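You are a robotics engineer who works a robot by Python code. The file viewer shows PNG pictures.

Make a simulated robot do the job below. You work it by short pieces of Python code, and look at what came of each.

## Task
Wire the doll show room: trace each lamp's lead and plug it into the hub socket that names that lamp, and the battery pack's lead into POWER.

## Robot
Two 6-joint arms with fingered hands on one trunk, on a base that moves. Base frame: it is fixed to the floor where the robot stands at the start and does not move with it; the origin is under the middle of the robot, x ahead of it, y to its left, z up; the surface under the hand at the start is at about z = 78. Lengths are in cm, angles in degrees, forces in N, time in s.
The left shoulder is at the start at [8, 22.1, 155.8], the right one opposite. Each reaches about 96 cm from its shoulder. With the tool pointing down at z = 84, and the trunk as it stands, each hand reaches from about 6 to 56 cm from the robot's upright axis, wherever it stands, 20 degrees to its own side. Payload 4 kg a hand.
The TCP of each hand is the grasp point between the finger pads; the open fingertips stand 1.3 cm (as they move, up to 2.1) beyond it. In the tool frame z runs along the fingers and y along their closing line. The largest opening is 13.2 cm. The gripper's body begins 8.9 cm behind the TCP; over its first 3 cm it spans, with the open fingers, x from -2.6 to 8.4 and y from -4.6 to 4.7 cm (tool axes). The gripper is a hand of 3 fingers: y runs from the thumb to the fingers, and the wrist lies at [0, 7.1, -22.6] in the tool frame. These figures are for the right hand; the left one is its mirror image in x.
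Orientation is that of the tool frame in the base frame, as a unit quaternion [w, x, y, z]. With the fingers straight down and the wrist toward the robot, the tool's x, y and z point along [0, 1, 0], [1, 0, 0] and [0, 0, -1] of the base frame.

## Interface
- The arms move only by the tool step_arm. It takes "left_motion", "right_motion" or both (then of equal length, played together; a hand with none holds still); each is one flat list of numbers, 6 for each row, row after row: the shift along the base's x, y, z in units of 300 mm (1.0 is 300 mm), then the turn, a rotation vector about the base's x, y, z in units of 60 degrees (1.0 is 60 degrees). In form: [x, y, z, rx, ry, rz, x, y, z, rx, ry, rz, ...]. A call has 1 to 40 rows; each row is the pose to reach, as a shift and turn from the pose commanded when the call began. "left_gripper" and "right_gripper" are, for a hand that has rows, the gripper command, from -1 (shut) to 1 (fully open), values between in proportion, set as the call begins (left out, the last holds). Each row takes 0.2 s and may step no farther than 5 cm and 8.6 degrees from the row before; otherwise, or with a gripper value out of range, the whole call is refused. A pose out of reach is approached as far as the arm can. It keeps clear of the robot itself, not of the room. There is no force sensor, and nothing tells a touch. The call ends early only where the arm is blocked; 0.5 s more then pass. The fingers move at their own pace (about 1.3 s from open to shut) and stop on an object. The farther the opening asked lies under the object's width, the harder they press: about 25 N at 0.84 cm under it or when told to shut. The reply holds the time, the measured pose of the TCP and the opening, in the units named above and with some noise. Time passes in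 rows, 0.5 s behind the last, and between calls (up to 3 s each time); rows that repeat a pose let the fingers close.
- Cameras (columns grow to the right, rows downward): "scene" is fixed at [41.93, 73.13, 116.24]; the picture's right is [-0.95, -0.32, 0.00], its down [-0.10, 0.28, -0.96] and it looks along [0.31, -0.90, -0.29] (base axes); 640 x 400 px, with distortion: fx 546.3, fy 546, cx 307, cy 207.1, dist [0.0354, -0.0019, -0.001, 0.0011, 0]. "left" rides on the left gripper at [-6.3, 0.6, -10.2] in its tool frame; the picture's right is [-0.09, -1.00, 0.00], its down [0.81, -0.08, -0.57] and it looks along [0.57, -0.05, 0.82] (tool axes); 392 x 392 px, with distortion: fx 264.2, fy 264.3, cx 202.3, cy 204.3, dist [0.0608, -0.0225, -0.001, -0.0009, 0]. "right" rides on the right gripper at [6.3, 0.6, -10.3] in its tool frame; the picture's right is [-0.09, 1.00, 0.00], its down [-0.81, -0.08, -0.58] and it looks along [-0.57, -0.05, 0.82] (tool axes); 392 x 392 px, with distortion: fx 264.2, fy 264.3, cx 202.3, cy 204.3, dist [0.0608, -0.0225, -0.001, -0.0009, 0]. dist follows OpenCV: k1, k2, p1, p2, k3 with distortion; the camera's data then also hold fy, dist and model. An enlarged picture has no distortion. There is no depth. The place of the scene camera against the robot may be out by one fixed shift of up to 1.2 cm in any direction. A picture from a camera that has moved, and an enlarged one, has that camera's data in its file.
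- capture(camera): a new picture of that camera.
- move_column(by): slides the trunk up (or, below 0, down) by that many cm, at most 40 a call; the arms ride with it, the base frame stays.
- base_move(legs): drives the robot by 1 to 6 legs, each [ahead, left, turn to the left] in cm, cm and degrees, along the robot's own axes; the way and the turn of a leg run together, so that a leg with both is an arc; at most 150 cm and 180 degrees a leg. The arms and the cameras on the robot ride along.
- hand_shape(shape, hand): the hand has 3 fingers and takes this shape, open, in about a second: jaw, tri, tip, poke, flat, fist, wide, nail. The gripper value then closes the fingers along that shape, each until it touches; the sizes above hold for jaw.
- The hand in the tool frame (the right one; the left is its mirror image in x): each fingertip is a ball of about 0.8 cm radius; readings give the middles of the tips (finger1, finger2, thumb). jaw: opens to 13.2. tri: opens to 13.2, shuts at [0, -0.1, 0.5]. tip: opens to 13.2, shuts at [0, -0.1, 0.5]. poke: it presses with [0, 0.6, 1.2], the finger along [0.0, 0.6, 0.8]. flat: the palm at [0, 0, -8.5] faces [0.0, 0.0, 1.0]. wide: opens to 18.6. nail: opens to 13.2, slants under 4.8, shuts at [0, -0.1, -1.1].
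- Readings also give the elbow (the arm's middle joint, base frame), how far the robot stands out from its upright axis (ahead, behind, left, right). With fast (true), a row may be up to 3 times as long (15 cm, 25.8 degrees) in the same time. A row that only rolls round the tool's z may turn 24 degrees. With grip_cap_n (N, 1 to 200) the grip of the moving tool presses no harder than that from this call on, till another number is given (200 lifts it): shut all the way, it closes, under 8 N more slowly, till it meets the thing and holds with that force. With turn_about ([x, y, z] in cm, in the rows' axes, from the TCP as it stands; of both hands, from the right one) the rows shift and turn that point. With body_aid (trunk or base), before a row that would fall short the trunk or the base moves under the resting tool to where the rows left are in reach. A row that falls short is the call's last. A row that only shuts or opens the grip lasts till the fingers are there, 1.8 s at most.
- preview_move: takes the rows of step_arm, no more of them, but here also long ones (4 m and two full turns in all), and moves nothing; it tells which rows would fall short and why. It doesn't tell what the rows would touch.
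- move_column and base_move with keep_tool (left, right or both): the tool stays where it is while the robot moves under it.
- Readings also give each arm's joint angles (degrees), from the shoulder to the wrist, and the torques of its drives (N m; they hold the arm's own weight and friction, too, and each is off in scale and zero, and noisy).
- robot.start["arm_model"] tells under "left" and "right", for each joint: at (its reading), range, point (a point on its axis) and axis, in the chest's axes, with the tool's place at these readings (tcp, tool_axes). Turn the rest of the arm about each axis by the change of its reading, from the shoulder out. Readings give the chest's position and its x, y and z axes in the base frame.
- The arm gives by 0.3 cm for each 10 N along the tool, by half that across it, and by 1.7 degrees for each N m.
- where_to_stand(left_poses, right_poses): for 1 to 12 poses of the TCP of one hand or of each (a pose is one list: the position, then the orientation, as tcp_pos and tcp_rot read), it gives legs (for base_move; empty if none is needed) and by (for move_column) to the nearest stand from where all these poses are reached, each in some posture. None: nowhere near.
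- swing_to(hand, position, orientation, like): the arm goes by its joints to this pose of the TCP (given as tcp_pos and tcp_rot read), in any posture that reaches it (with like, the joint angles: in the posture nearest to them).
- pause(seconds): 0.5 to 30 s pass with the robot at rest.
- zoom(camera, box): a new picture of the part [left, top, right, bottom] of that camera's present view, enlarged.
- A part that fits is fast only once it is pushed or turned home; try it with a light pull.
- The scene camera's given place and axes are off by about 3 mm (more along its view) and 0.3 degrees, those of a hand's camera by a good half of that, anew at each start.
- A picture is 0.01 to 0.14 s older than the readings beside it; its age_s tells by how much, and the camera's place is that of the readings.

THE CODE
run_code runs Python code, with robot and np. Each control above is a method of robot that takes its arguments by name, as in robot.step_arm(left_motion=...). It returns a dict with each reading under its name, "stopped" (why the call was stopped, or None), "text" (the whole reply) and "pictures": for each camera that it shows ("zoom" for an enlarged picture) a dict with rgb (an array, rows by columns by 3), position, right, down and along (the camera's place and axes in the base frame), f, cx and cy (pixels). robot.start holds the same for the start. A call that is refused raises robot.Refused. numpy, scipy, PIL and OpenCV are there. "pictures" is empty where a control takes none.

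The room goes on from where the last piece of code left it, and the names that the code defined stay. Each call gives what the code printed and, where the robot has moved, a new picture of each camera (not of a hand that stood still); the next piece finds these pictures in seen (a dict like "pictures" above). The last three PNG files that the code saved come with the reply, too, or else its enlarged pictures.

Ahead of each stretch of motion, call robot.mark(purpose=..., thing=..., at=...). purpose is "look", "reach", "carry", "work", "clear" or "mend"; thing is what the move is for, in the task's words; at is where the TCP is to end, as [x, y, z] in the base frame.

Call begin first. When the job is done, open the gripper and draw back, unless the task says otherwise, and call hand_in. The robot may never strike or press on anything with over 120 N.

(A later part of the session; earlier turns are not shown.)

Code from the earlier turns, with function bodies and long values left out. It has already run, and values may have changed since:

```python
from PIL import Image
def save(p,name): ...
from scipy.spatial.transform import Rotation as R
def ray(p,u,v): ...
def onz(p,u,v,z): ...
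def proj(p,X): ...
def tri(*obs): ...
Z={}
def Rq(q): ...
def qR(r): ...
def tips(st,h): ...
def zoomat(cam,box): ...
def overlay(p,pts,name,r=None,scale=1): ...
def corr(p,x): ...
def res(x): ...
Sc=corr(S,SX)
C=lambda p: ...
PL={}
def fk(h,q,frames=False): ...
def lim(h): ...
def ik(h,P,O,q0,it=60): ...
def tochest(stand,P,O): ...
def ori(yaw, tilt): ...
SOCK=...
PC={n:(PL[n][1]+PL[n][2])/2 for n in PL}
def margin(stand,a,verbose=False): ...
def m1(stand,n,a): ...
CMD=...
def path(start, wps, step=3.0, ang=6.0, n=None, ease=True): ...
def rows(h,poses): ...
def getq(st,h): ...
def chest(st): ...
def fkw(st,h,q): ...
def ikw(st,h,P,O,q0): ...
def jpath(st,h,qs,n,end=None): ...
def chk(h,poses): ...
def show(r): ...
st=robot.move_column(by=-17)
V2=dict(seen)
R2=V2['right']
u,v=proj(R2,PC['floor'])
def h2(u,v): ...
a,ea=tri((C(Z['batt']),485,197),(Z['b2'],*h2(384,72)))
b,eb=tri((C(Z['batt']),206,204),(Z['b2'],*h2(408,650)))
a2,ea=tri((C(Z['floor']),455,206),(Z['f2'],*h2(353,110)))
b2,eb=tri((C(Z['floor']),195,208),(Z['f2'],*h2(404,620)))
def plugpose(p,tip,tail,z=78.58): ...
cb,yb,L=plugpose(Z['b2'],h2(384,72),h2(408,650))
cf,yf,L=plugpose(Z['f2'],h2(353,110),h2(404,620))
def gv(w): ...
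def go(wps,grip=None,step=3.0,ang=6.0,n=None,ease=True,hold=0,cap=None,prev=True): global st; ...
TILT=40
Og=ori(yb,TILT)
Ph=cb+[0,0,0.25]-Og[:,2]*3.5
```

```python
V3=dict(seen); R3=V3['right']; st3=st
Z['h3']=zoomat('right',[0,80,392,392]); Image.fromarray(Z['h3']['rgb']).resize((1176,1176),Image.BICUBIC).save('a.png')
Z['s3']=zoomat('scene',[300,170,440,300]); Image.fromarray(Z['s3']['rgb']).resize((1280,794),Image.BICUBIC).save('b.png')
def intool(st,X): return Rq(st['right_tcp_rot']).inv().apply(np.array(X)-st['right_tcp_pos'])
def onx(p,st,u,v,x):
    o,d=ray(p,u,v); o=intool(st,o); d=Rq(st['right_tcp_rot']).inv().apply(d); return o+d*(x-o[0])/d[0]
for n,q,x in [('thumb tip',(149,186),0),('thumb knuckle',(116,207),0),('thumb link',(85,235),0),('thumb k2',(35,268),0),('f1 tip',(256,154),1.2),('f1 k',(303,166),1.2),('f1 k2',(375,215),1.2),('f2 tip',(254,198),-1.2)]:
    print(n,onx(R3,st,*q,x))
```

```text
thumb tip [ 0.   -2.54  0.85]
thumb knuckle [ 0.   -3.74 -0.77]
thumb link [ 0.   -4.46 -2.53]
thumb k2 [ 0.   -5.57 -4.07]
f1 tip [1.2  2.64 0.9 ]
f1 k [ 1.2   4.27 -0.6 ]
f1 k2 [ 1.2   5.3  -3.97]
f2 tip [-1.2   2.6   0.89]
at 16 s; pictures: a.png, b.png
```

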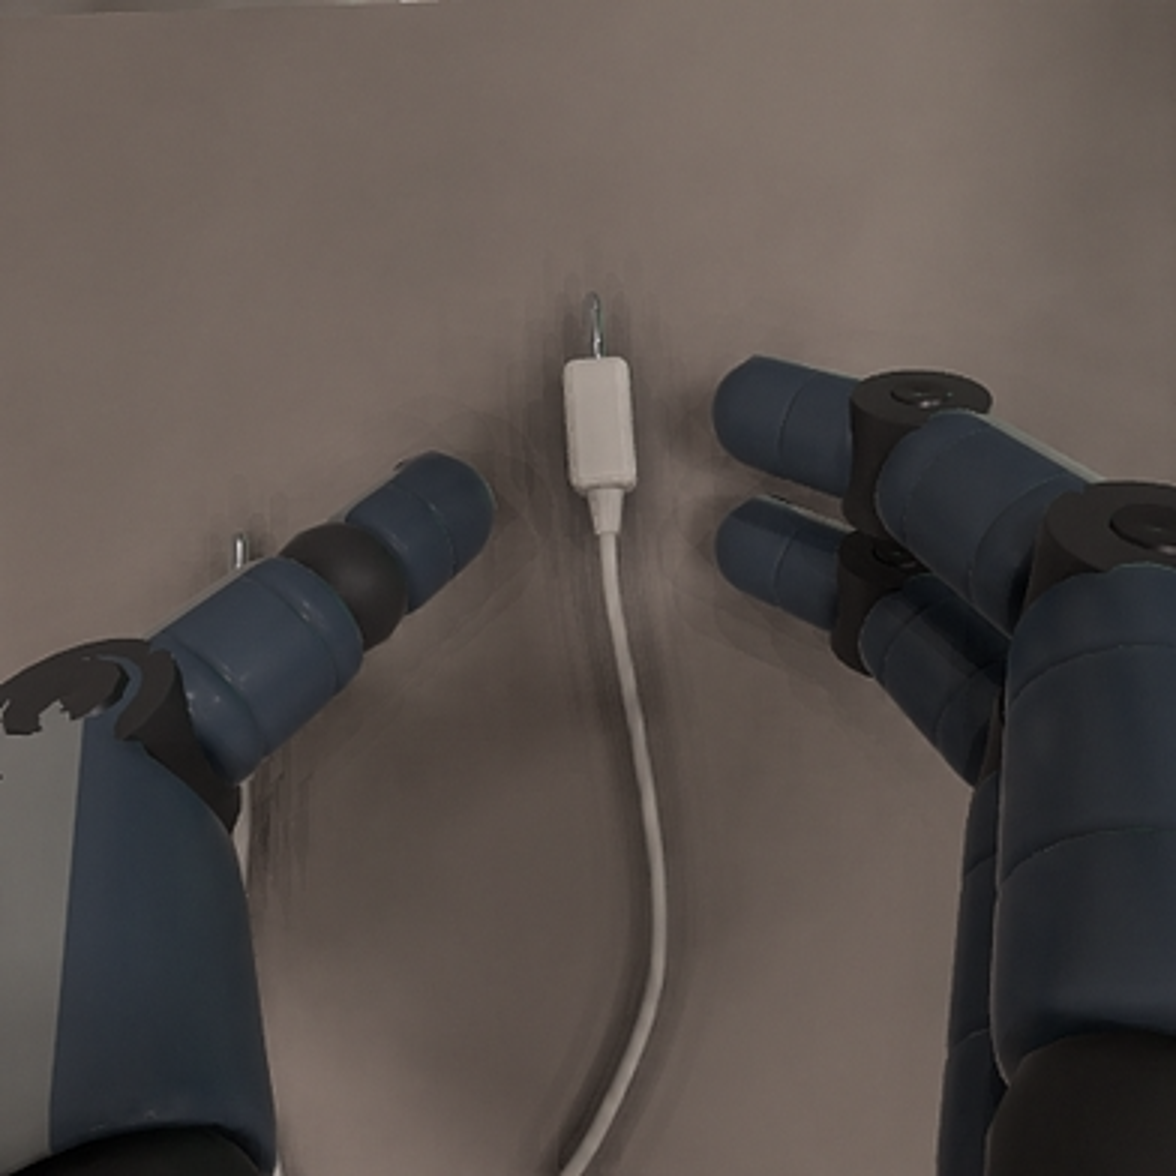

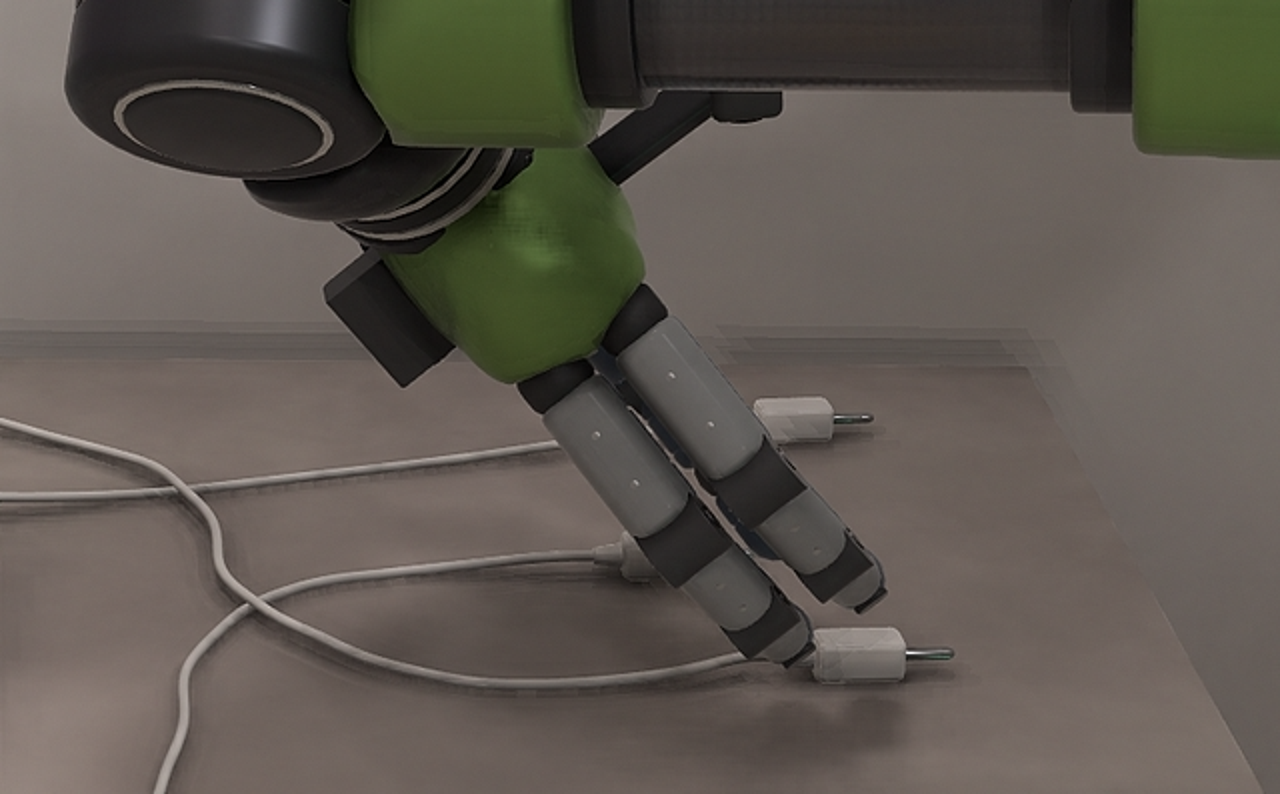

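```python
def onx_h(p,st,h,u,v,x):
    o,d=ray(p,u,v); r=Rq(st[h+'_tcp_rot']).inv(); o=r.apply(o-st[h+'_tcp_pos']); d=r.apply(d); return o+d*(x-o[0])/d[0]
for n,q,x in [('thumb tip',(238,184),0),('thumb knuckle',(266,206),0),('thumb k2',(345,262),0),('f1 tip',(175,155),-1.2),('f1 k',(131,168),-1.2),('f1 k2',(60,215),-1.2)]:
    print(n,onx_h(V2['left'],st,'left',*q,x))
print('box corners',[intool(st,onz(C(Z['s3']),*h2(403,386),zz)) for zz in (86,87,88)])
F2=np.array([-1.2,1.22,0.48]);TH=np.array([0.02,-1.28,0.37]); PM=(F2+TH)/2
uu=(F2-TH)/np.linalg.norm(F2-TH); vv=np.cross(uu,[0,0,1]); vv/=np.linalg.norm(vv); ww=np.cross(vv,uu)
G=np.array([vv,uu,ww]).T  # pinch frame in the tool
print(G,PM)
def pose(Pp,yaw,tilt):
    O=ori(yaw,tilt)@G.T
    return np.array(Pp)-O@PM,O
PC['batt']=cb;PC['floor']=cf
YAW=dict(batt=21.3,floor=20.1,ceil=22.6,mirror=21.3)
def dirv(y): return np.array([np.cos(np.radians(y)),np.sin(np.radians(y)),0])
def stand_now(st,z=None): 
    x,y,h=st['robot x, y, heading']; return (x,y,h,st['chest position'][2] if z is None else z)
for a in (50,55,58):
    print('a',a)
    for n in PC:
        P,O=pose(PC[n]+0.7*dirv(YAW[n])+[0,0,0.2],YAW[n],a)
        s=''
        for z in (130,133,136,139,142,145):
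            q,e=ik('right',*tochest(stand_now(st,z),P,O),getq(st,'right'))
            s+=f' {z}:({q[2]:.0f},{q[4]:.0f},{q[5]:.0f},{e:.1f})'
        print(' ',n,s)
for n in PC:
    for y in (-8,17,42):
        P,O=pose(SOCK[n]+[0,0,2],y,55-90); print(n,y,ik('right',*tochest(stand_now(st,136),P,O),[10,15,70,-55,-50,-50]))
```

```text
thumb tip [ 0.   -1.54  0.5 ]
thumb knuckle [ 0.   -2.55 -1.16]
thumb k2 [ 0.   -4.62 -4.09]
f1 tip [-1.2   1.47  0.48]
f1 k [-1.2   3.04 -1.05]
f1 k2 [-1.2   4.34 -4.21]
box corners [array([-4.73, -1.18, -9.8 ]), array([ -4.27,   1.53, -10.73]), array([ -3.82,   4.24, -11.66])]
[[ 0.9  -0.44  0.02]
 [ 0.44  0.9  -0.04]
 [-0.    0.04  1.  ]] [-0.59 -0.03  0.42]
a 50
  mirror  130:(75,-119,-145,0.0) 133:(70,-115,-141,0.0) 136:(64,-111,-137,0.0) 139:(57,-106,-134,0.0) 142:(47,-101,-130,0.0) 145:(35,-94,-125,0.0)
  batt  130:(78,-108,-161,0.0) 133:(73,-104,-157,0.0) 136:(67,-100,-153,0.0) 139:(60,-96,-150,0.0) 142:(51,-91,-145,0.0) 145:(40,-85,-140,0.0)
  floor  130:(59,-99,-159,0.0) 133:(52,-95,-155,0.0) 136:(43,-90,-151,0.0) 139:(30,-84,-145,0.0) 142:(27,-80,-142,0.9) 145:(28,-79,-141,2.6)
  ceil  130:(59,-90,-169,0.0) 133:(52,-86,-165,0.0) 136:(44,-81,-161,0.0) 139:(31,-75,-155,0.0) 142:(2,-62,-141,0.8) 145:(31,-68,-151,2.1)
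a 55
  mirror  130:(69,-120,-146,0.0) 133:(63,-116,-142,0.0) 136:(56,-112,-138,0.0) 139:(47,-106,-134,0.0) 142:(34,-99,-129,0.0) 145:(9,-87,-120,0.8)
  batt  130:(72,-109,-161,0.0) 133:(66,-105,-157,0.0) 136:(60,-101,-153,0.0) 139:(51,-96,-149,0.0) 142:(41,-91,-144,0.0) 145:(20,-81,-135,0.0)
  floor  130:(50,-100,-158,0.0) 133:(42,-95,-154,0.0) 136:(29,-89,-147,0.0) 139:(24,-85,-144,1.1) 142:(28,-84,-144,2.6) 145:(28,-82,-143,4.3)
  ceil  130:(52,-90,-168,0.0) 133:(43,-86,-164,0.0) 136:(31,-80,-157,0.0) 139:(-2,-67,-142,0.8) 142:(28,-75,-154,2.3) 145:(28,-73,-153,4.0)
a 58
  mirror  130:(65,-121,-146,0.0) 133:(58,-117,-142,0.0) 136:(50,-112,-138,0.0) 139:(40,-106,-133,0.0) 142:(19,-95,-126,0.0) 145:(28,-97,-127,1.8)
  batt  130:(68,-109,-161,0.0) 133:(62,-105,-157,0.0) 136:(55,-101,-153,0.0) 139:(45,-96,-148,0.0) 142:(31,-90,-142,0.0) 145:(23,-85,-138,1.2)
  floor  130:(45,-100,-158,0.0) 133:(34,-94,-152,0.0) 136:(7,-83,-140,0.4) 139:(28,-88,-147,2.0) 142:(28,-86,-146,3.6) 145:(28,-85,-145,5.3)
  ceil  130:(47,-90,-167,0.0) 133:(36,-85,-162,0.0) 136:(12,-76,-150,0.1) 139:(18,-76,-152,2.1) 142:(28,-77,-154,3.3) 145:(28,-75,-153,4.9)
mirror -8 (array([ 17.64,  19.04,  72.64, -52.72, -55.97, -77.52]), np.float64(0.003187552757340711))
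mirror 17 (array([  26.08,   16.58,   76.21,  -23.9 ,  -35.18, -115.34]), np.float64(0.00032293904600305196))
mirror 42 (array([  33.95,   21.41,   69.14,   27.84,  -34.06, -175.15]), np.float64(0.0016202019887908003))
batt -8 (array([  9.26,  16.72,  75.97, -55.45, -63.35, -72.78]), np.float64(0.0003569072212089806))
batt 17 (array([  17.68,   12.61,   81.69,  -32.99,  -40.52, -104.5 ]), np.float64(0.0016850123532999204))
batt 42 (array([  26.43,   15.57,   77.62,   15.71,  -33.7 , -160.86]), np.float64(0.006917041496094431))
floor -8 (array([ 13.55,  17.66,  74.64, -54.09, -59.62, -75.22]), np.float64(0.0011672931435280413))
floor 17 (array([  22.03,   14.37,   79.29,  -28.51,  -37.76, -109.89]), np.float64(0.006483807772200359))
floor 42 (array([  30.35,   18.28,   73.76,   21.97,  -33.89, -168.18]), np.float64(0.00015802885725815124))
ceil -8 (array([  4.94,  16.27,  76.61, -56.7 , -67.04, -70.3 ]), np.float64(0.00018594423621917465))
ceil 17 (array([ 13.2 ,  11.32,  83.4 , -37.14, -43.44, -99.39]), np.float64(0.00039876851026790196))
ceil 42 (array([  22.29,   13.35,   80.68,    9.1 ,  -33.65, -153.24]), np.float64(0.000514883921646839))
at 16 s; pictures: none, as the robot has not moved
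```

```python
def links(ft):
    f1,f2,th=[np.array(x,float) for x in ft]
    L={'f1':(f1,.78),'f2':(f2,.78),'th':(th,.78)}
    L['thk']=(th+[0,-1.1,-1.55],.88); L['thk2']=(np.array([0,-3.75+0.6*th[1],-4.1]),1.45)
    for n,f in(('f1',f1),('f2',f2)):
        L[n+'k']=(f+[0,1.55,-1.53],1.25); L[n+'k2']=(np.array([f[0],3.4+0.65*f[1],-4.2]),1.45)
    L['box']=(np.array([-4.7,-1.2,-9.8]),0); L['palm']=(np.array([-2.6,-4.6,-8.9]),0); L['cam']=(np.array([8.4,-1,-8.9]),0)
    return L
for a in (50,55,58):
    P,O=pose([0,0,0.85],0,a)
    print(a,{k:round(float((P+O@c)[2]-r),2) for k,(c,r) in links([[1.2,1.63,.47],[-1.2,1.63,.47],[0,-1.68,.36]]).items()})
    P,O=pose([0,0,1.9],0,a-90)
    print('  ins',{k:((P+O@c)-[0,0,r]).round(2).tolist() for k,(c,r) in links([[1.2,.8,.47],[-1.2,1.22,.47],[0,-1.28,.36]]).items()})
z=zoomat('right',[120,110,290,240]); overlay(z,tips(st,'right'),'a.png',0.78,scale=3)
```

```text
50 {'f1': 1.85, 'f2': 0.22, 'th': -0.08, 'thk': 0.42, 'thk2': 1.01, 'f1k': 2.92, 'f1k2': 5.19, 'f2k': 1.29, 'f2k2': 3.57, 'box': 4.21, 'palm': 3.84, 'cam': 12.58}
  ins {'f1': [-1.48, -0.04, -0.18], 'f2': [-0.01, 1.39, 1.13], 'th': [0.01, -1.38, 1.14], 'thk': [-0.59, -2.43, 2.51], 'thk2': [-1.7, -4.47, 4.71], 'f1k': [-3.02, 1.29, 0.12], 'f1k2': [-5.6, 2.58, 1.93], 'f2k': [-1.55, 2.72, 1.43], 'f2k2': [-4.07, 3.88, 3.28], 'box': [-3.36, 0.35, 12.45], 'palm': [-2.99, -3.59, 11.39], 'cam': [-11.73, -5.18, 3.97]}
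55 {'f1': 1.97, 'f2': 0.23, 'th': -0.09, 'thk': 0.28, 'thk2': 0.63, 'f1k': 2.97, 'f1k2': 5.05, 'f2k': 1.23, 'f2k2': 3.31, 'box': 3.28, 'palm': 3.0, 'cam': 12.36}
  ins {'f1': [-1.59, -0.04, -0.05], 'f2': [-0.01, 1.39, 1.13], 'th': [0.01, -1.38, 1.14], 'thk': [-0.46, -2.43, 2.55], 'thk2': [-1.32, -4.47, 4.84], 'f1k': [-3.05, 1.29, 0.39], 'f1k2': [-5.45, 2.58, 2.41], 'f2k': [-1.47, 2.72, 1.57], 'f2k2': [-3.81, 3.88, 3.62], 'box': [-2.43, 0.35, 12.71], 'palm': [-2.15, -3.59, 11.61], 'cam': [-11.51, -5.18, 4.99]}
58 {'f1': 2.04, 'f2': 0.24, 'th': -0.1, 'thk': 0.19, 'thk2': 0.39, 'f1k': 2.99, 'f1k2': 4.95, 'f2k': 1.18, 'f2k2': 3.14, 'box': 2.71, 'palm': 2.49, 'cam': 12.18}
  ins {'f1': [-1.65, -0.04, 0.04], 'f2': [-0.01, 1.39, 1.13], 'th': [0.01, -1.38, 1.14], 'thk': [-0.38, -2.43, 2.57], 'thk2': [-1.09, -4.47, 4.9], 'f1k': [-3.06, 1.29, 0.55], 'f1k2': [-5.34, 2.58, 2.69], 'f2k': [-1.42, 2.72, 1.64], 'f2k2': [-3.64, 3.88, 3.81], 'box': [-1.86, 0.35, 12.82], 'palm': [-1.64, -3.59, 11.71], 'cam': [-11.33, -5.18, 5.58]}
at 16 s; pictures: a.png
```

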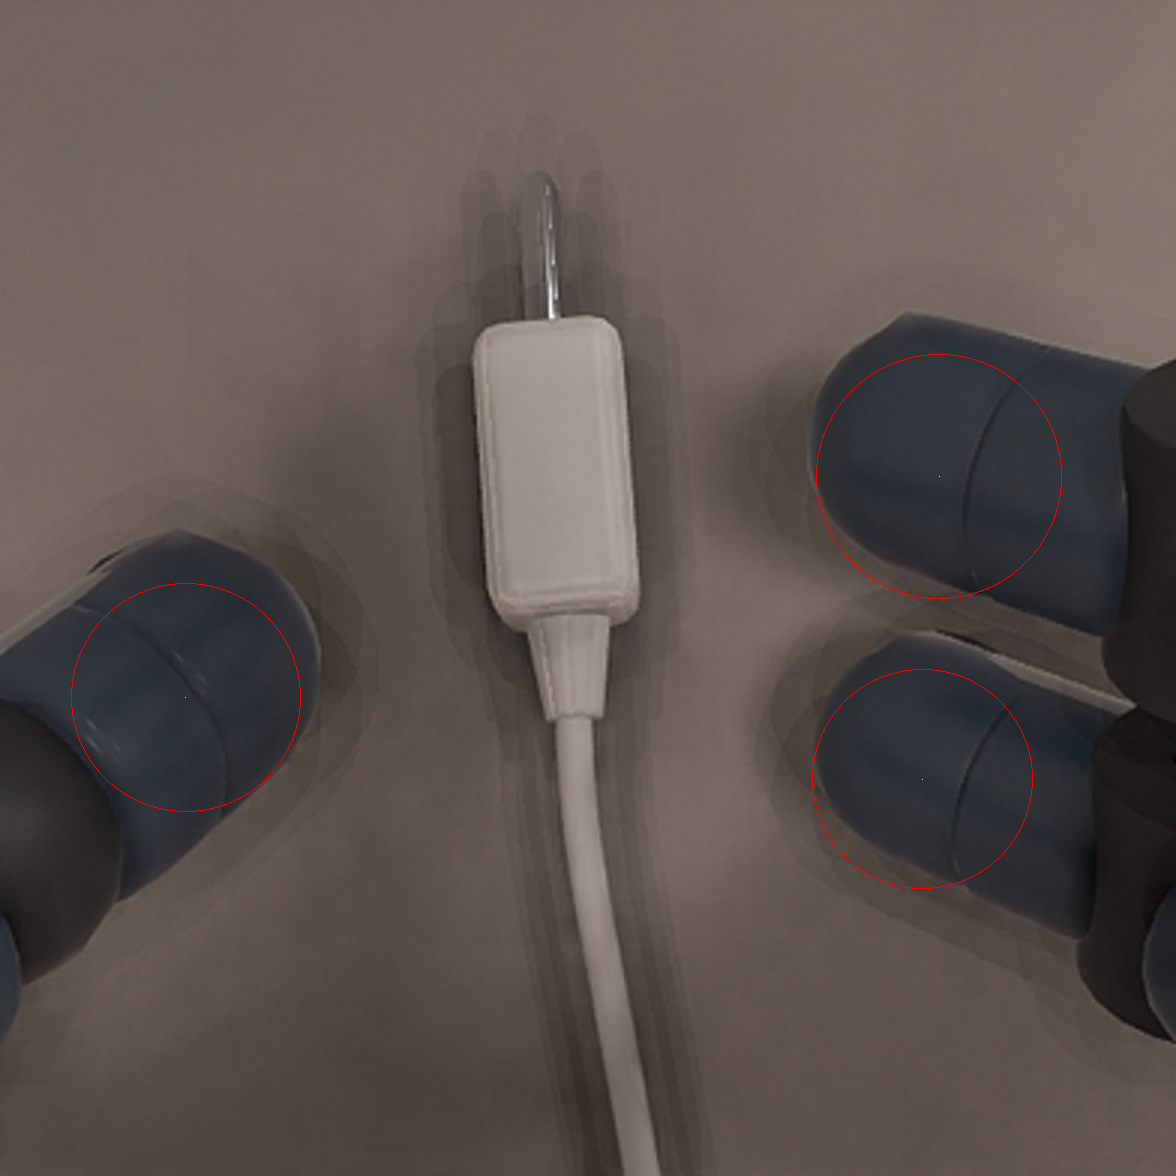

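```python
A=56
Pp=cb+0.78*dirv(yb); Pp[2]=80.2
P,O=pose(Pp,yb,A)
robot.mark(purpose='reach',thing="battery pack's plug",at=[float(x) for x in P])
go([(P,O)],grip=gv(1.8),n=7)
print(st['right_fingertips'],tips(st,'right'))
def plugpts(c,yaw): return [c+dirv(yaw)*s for s in (-2.55,-1.2,1.2,2.05)]
z=zoomat('right',[130,110,270,250]); overlay(z,plugpts(cb,yb)+list(tips(st,'right')),'a.png',scale=2); Z['h4']=z
z=C(zoomat('scene',[365,240,445,300])); overlay(z,tips(st,'right'),'b.png',0.78,scale=2)
```

```text
t 17.7 stopped None tcp [54.4  -9.17 80.97] err [-0.25  0.2   0.09] [ 0.11 -0.    0.07] w 1.77 q [  17.7   23.7   56.2  -43.5  -99.5 -151.7] tq [-0.55, 12.38, 0.25, 4.91, -0.59, -0.47, -0.29] chest z 138.87
[[1.2, 1.68, 0.52], [-1.25, 1.68, 0.49], [0.06, -1.81, 0.38]] [[ 52.72  -8.75  82.21]
 [ 53.53  -7.28  80.42]
 [ 55.04 -10.68  80.1 ]]
at 18 s; pictures: scene, right, a.png, b.png
```

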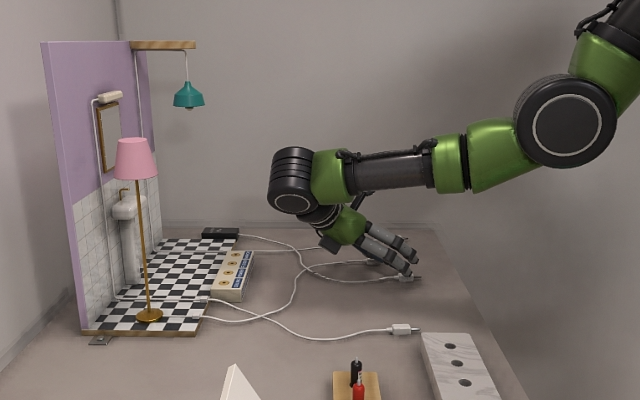

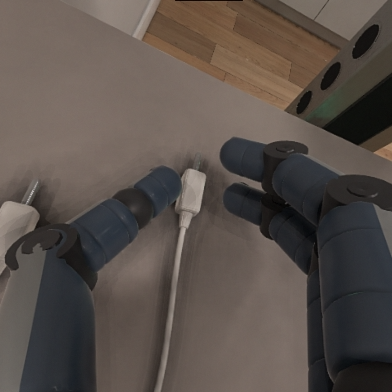

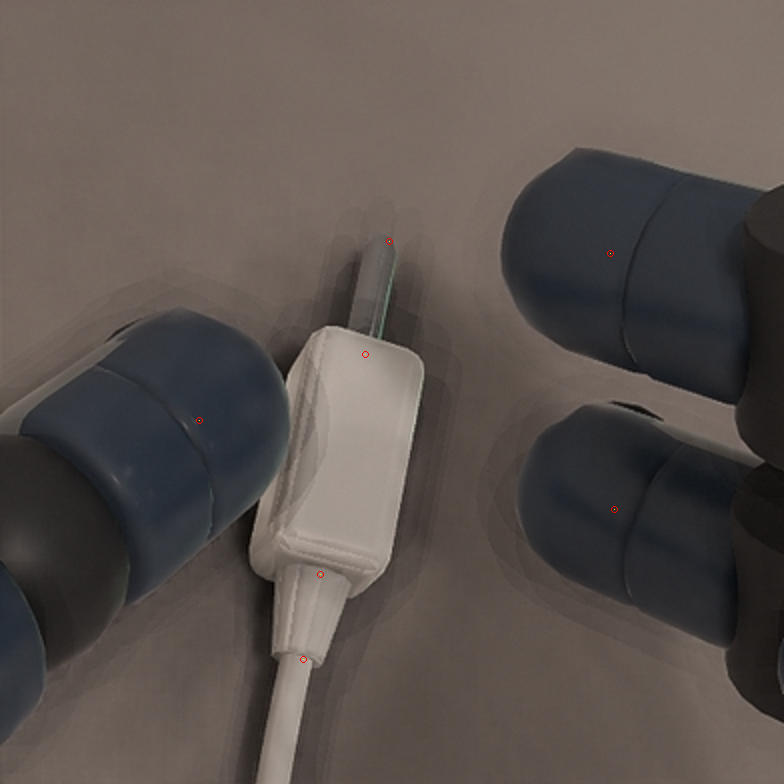

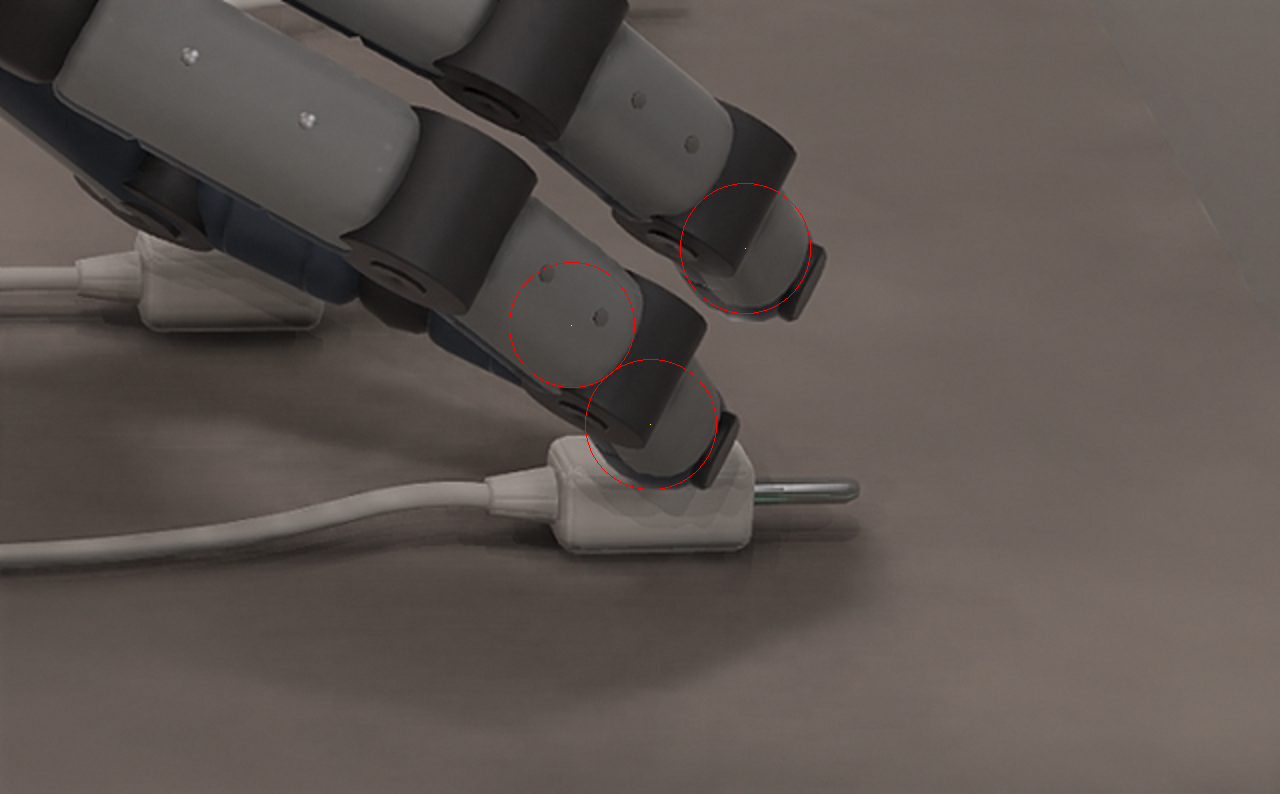

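```python
def sync():
    CMD['right']=(np.array(st['right_tcp_pos'],float),CMD['right'][1])
sync()
A=58
Pp=cb+0.8*dirv(yb)-0.03*dirv(yb+90); Pp[2]=78.97
P,O=pose(Pp,yb,A)
robot.mark(purpose='reach',thing="battery pack's plug",at=[float(x) for x in P])
ok=go([(P,O)],n=3)
print(tips(st,'right'))
z=zoomat('right',[130,110,270,250]); overlay(z,plugpts(cb,yb)+list(tips(st,'right')),'a.png',scale=2)
z=C(zoomat('scene',[365,240,445,300])); overlay(z,tips(st,'right'),'b.png',0.78,scale=2)
```

```text
t 18.9 stopped None tcp [54.88 -9.47 79.76] err [ 0.18 -0.08  0.11] [ 0.05 -0.08  0.04] w 1.73 q [  17.8   27.    47.8  -43.8  -97.2 -149.4] tq [-0.97, 12.57, 0.08, 3.71, 0.53, 0.84, 0.25] chest z 138.89
[[ 53.24  -9.04  81.04]
 [ 53.99  -7.59  79.22]
 [ 55.36 -10.82  78.88]]
at 19 s; pictures: scene, right, a.png, b.png
```

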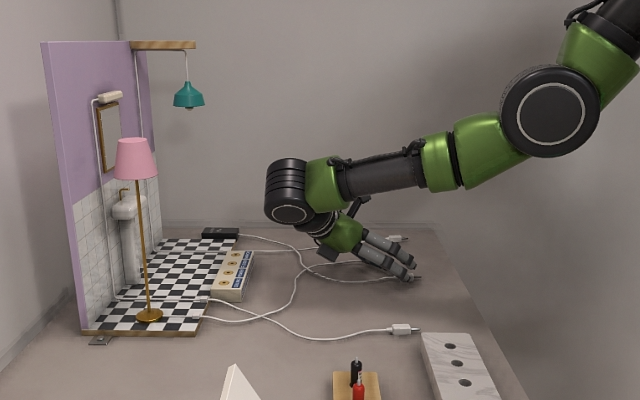

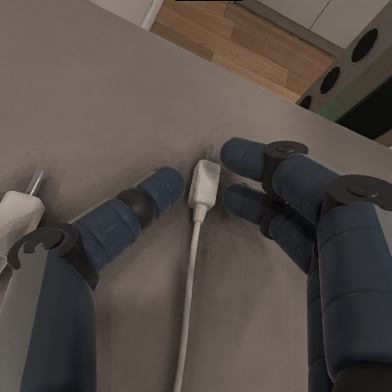

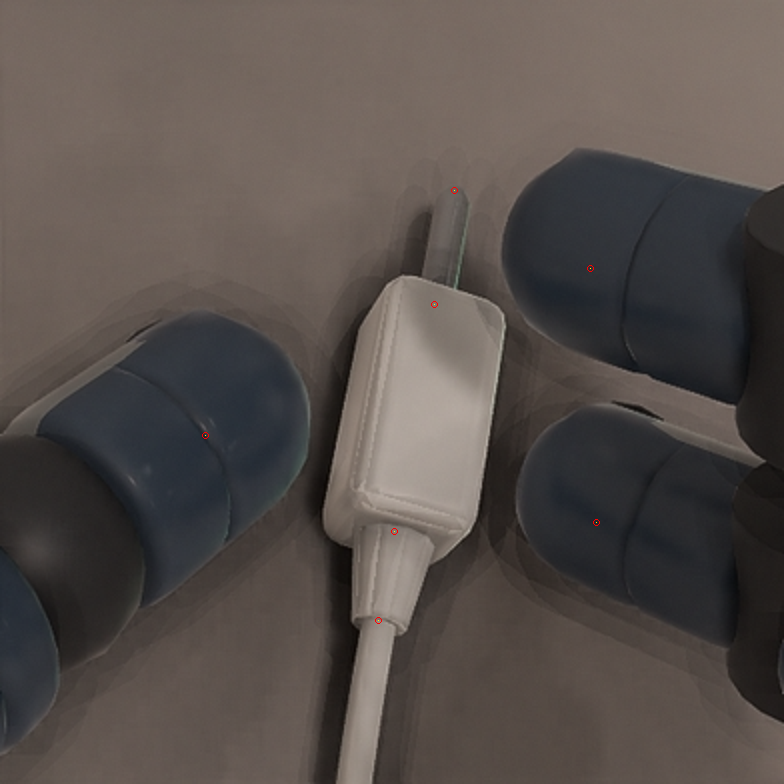

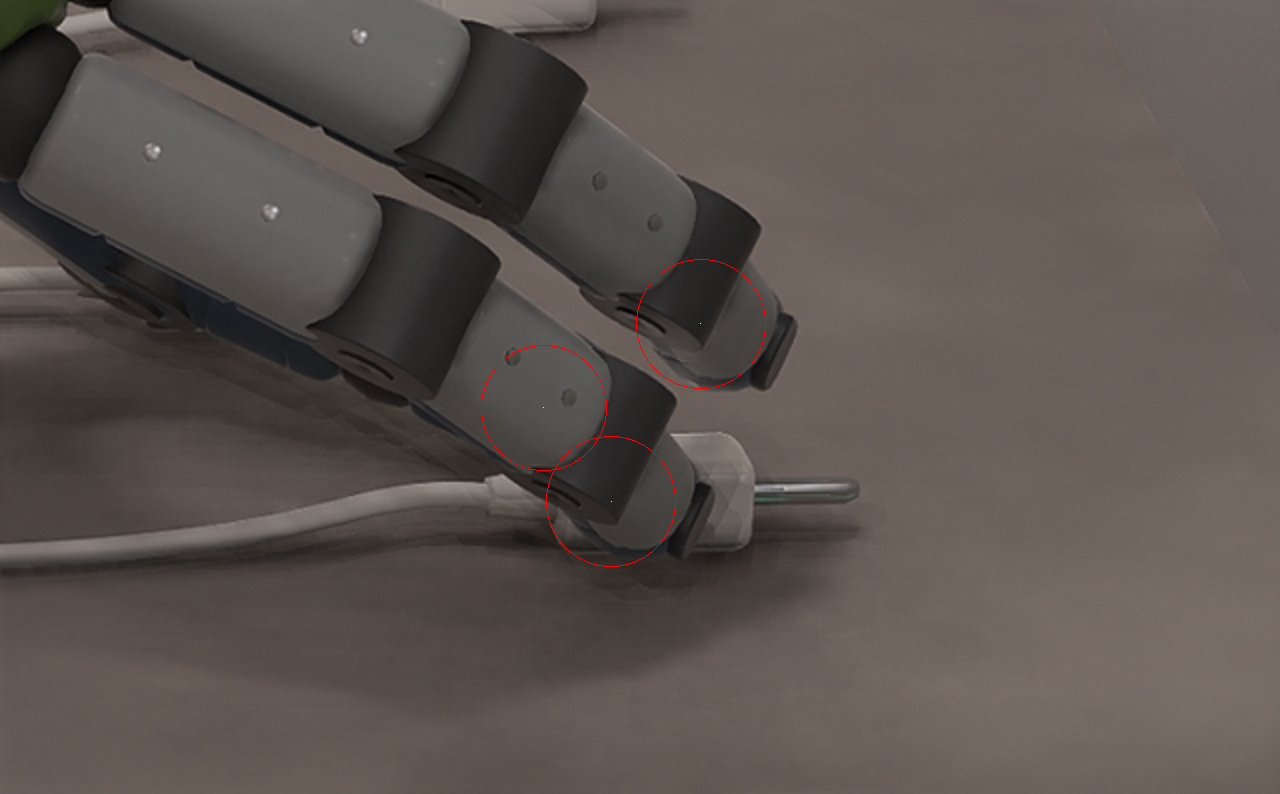

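```python
P,O=CMD['right']; thw=P+O@np.array([0.03,-1.7,0.37])
Rr=R.from_rotvec(dirv(yb)*np.radians(-5)).as_matrix()
P2=thw+Rr@(P-thw); O2=Rr@O
print('finger2 z',(P+O@[-1.2,1.65,.48])[2],(P2+O2@[-1.2,1.65,.48])[2])
robot.mark(purpose='reach',thing="battery pack's plug",at=[float(x) for x in P2])
go([(P2,O2)],n=1)
go([(P2,O2)],n=1,grip=-1,cap=20)
print(st['right_fingertips'],tips(st,'right'))
z=zoomat('right',[130,110,270,250]); overlay(z,plugpts(cb,yb),'a.png',scale=2)
z=C(zoomat('scene',[365,240,445,300])); overlay(z,tips(st,'right'),'b.png',0.78,scale=2)
```

```text
finger2 z 79.1380188517569 78.82723676935909
t 19.7 stopped None tcp [54.69 -9.42 79.62] err [ 0.01 -0.1   0.11] [ 0.21  0.06 -0.12] w 1.82 q [  16.5   26.7   47.1  -47.5  -97.3 -145.6] tq [-1.04, 12.0, 0.03, 3.83, 0.15, 1.13, 0.28] chest z 138.88
t 21.0 stopped None tcp [54.87 -9.45 79.73] err [ 0.19 -0.13  0.22] [ 0.4   0.   -0.08] w 0.35 q [  16.5   26.9   46.9  -47.3  -97.2 -145.7] tq [-1.27, 11.22, 0.12, 3.2, 0.61, 0.44, 0.33] chest z 138.88
[[1.16, 0.01, 0.11], [-1.19, 1.29, 0.6], [-0.01, -0.56, 0.28]] [[ 54.4  -10.09  80.58]
 [ 54.1   -7.99  78.88]
 [ 54.95  -9.97  79.4 ]]
at 21 s; pictures: scene, right, a.png, b.png
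```

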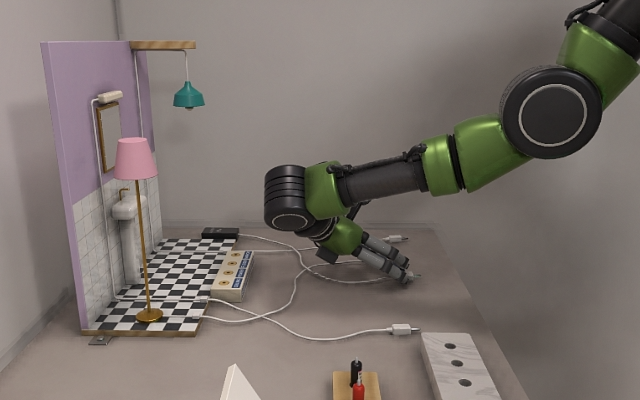

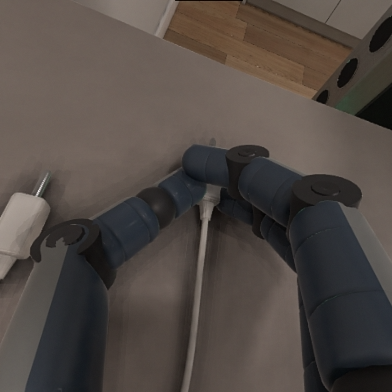

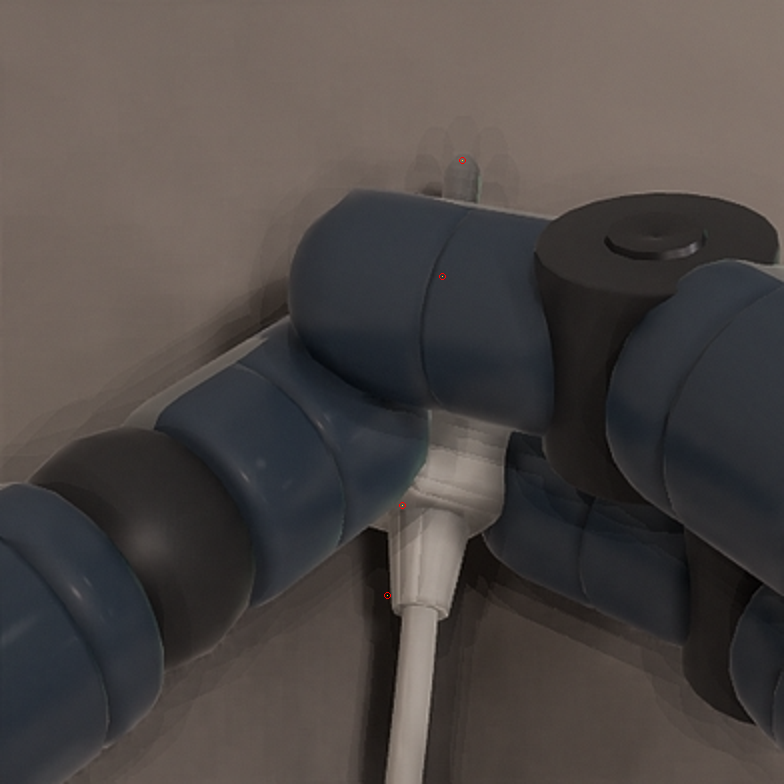

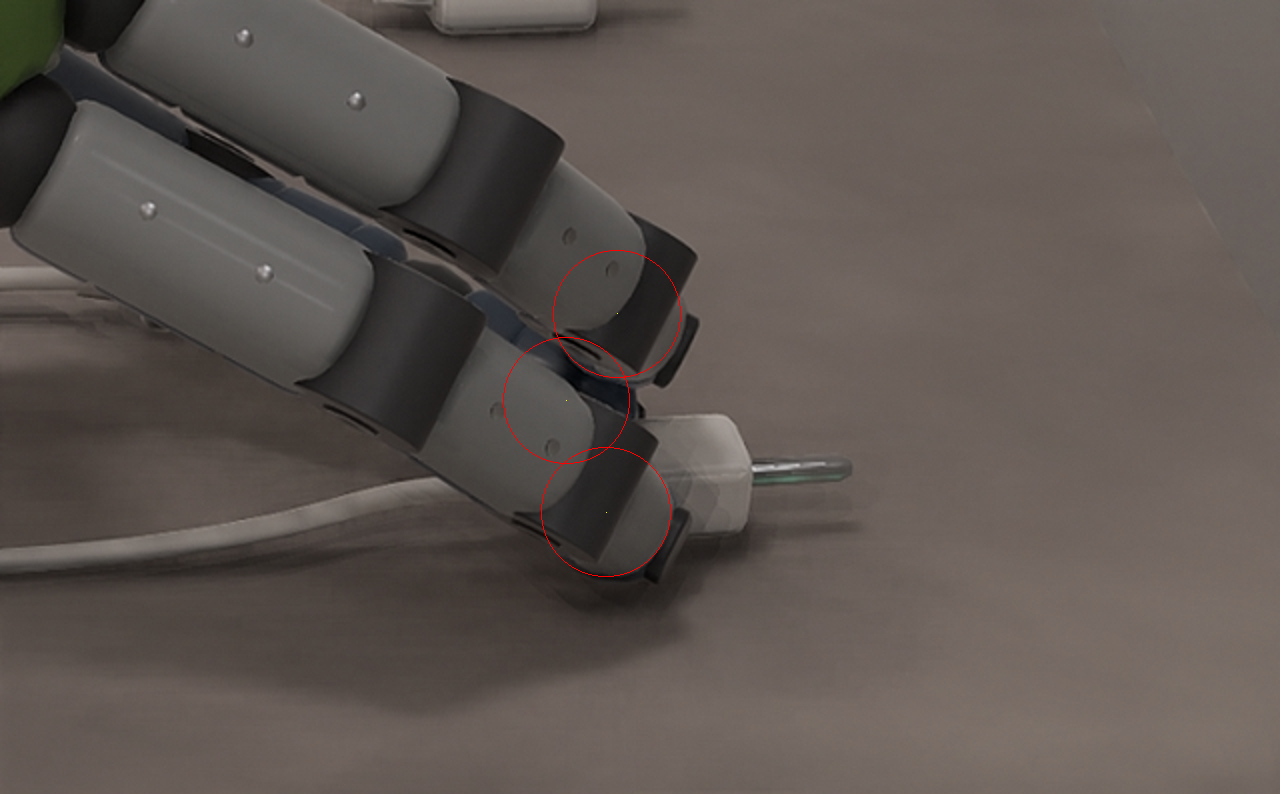

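```python
P,O=CMD['right']
Rr=R.from_rotvec(dirv(yb+90)*np.radians(-12)).as_matrix()
P2=P+[0,0,3.5]+1.5*dirv(yb)
robot.mark(purpose='carry',thing="battery pack's plug",at=[float(x) for x in P2])
go([(P2,Rr@O)],n=4)
print(st['right_fingertips'],tips(st,'right'))
z=zoomat('right',[130,110,270,250]); overlay(z,[],'a.png',scale=2); Z['h5']=z
u,v=proj(Sc,st['right_tcp_pos']); z=C(zoomat('scene',[u-35,v-25,u+45,v+25])); overlay(z,tips(st,'right'),'b.png',0.78,scale=2); Z['s5']=z
```

```text
t 22.3 stopped None tcp [56.19 -8.81 83.04] err [ 0.12 -0.03  0.03] [-0.09  0.1  -0.01] w 0.13 q [  17.    19.4   69.9  -44.6  -99.3 -149.5] tq [-0.6, 11.81, 0.09, 5.12, -0.62, -0.41, -0.32] chest z 138.95
[[1.28, 0.14, 0.27], [-1.19, 1.29, 0.6], [-0.02, -0.82, 0.46]] [[55.33 -9.52 83.75]
 [55.59 -7.29 82.16]
 [56.37 -9.55 82.49]]
at 22 s; pictures: scene, right, a.png, b.png
```

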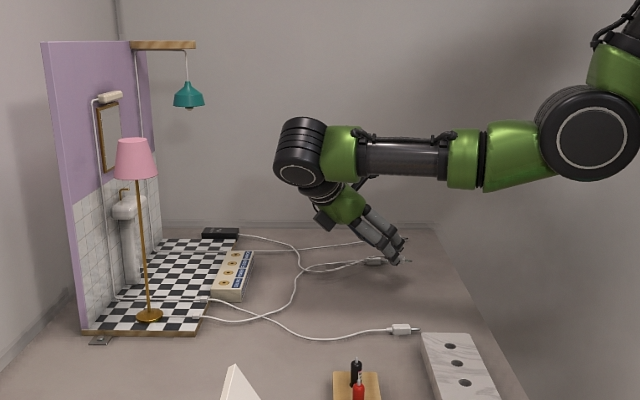

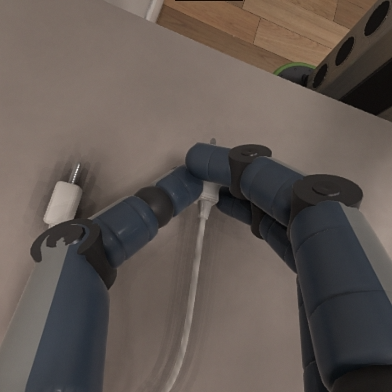

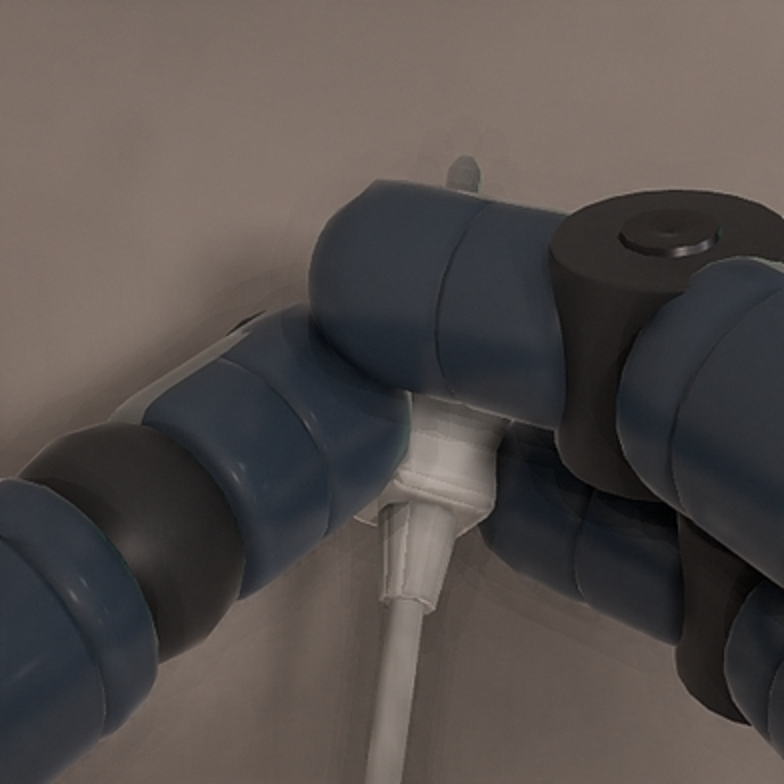

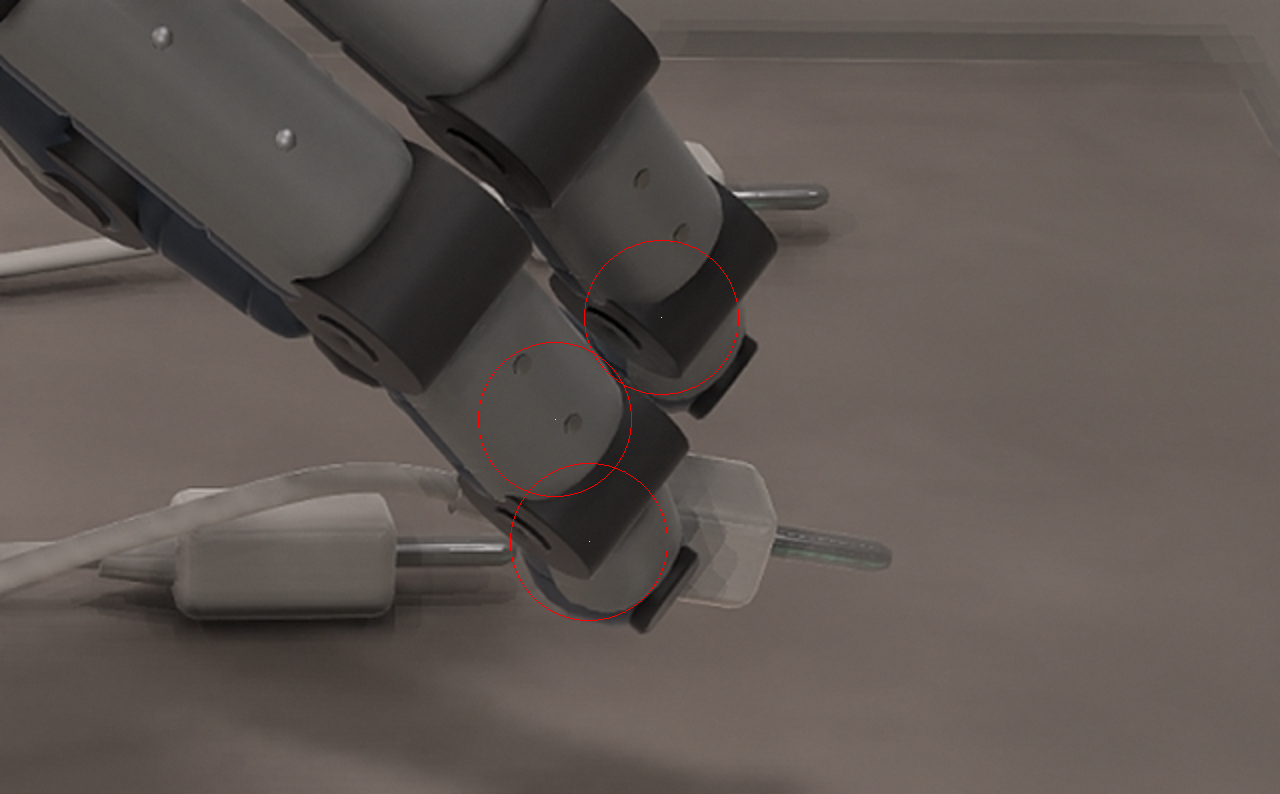

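```python
a,ea=tri((Z['h5'],*h2(464,157)),(Z['s5'],*h2(891,557))); b,eb=tri((Z['h5'],*h2(408,603)),(Z['s5'],*h2(452,490)))
print(a,ea,b,eb,np.linalg.norm(a-b))
at,bt=intool(st,a),intool(st,b); dt=(at-bt)/np.linalg.norm(at-bt); print(at,bt,dt,G.T@dt)
ft=np.array(st['right_fingertips'])
for f in ft:
    s=(at-f)@dt; print('above pin tip',round(s,2),'off axis',np.linalg.norm((at-f)-s*dt).round(2))
c=robot.capture(camera='scene')['pictures']['scene']
u,v=proj(Sc,st['right_tcp_pos']); z=C(zoomat('scene',[u-35,v-25,u+45,v+25])); overlay(z,[a,b],'b.png',scale=2)
```

```text
[52.97 -9.9  81.3 ] [0.009577198944422898, 0.00957719894441097] [57.12 -8.07 82.21] [0.006662695076253614, 0.006662695076268907] 4.632327165314796
[0.96 0.58 3.65] [-1.42 -0.19 -0.25] [0.51 0.17 0.84] [ 0.53 -0.04  0.84]
above pin tip 2.76 off axis 2.04
above pin tip 3.56 off axis 1.34
above pin tip 3.42 off axis 1.18
at 22 s; pictures: b.png
```

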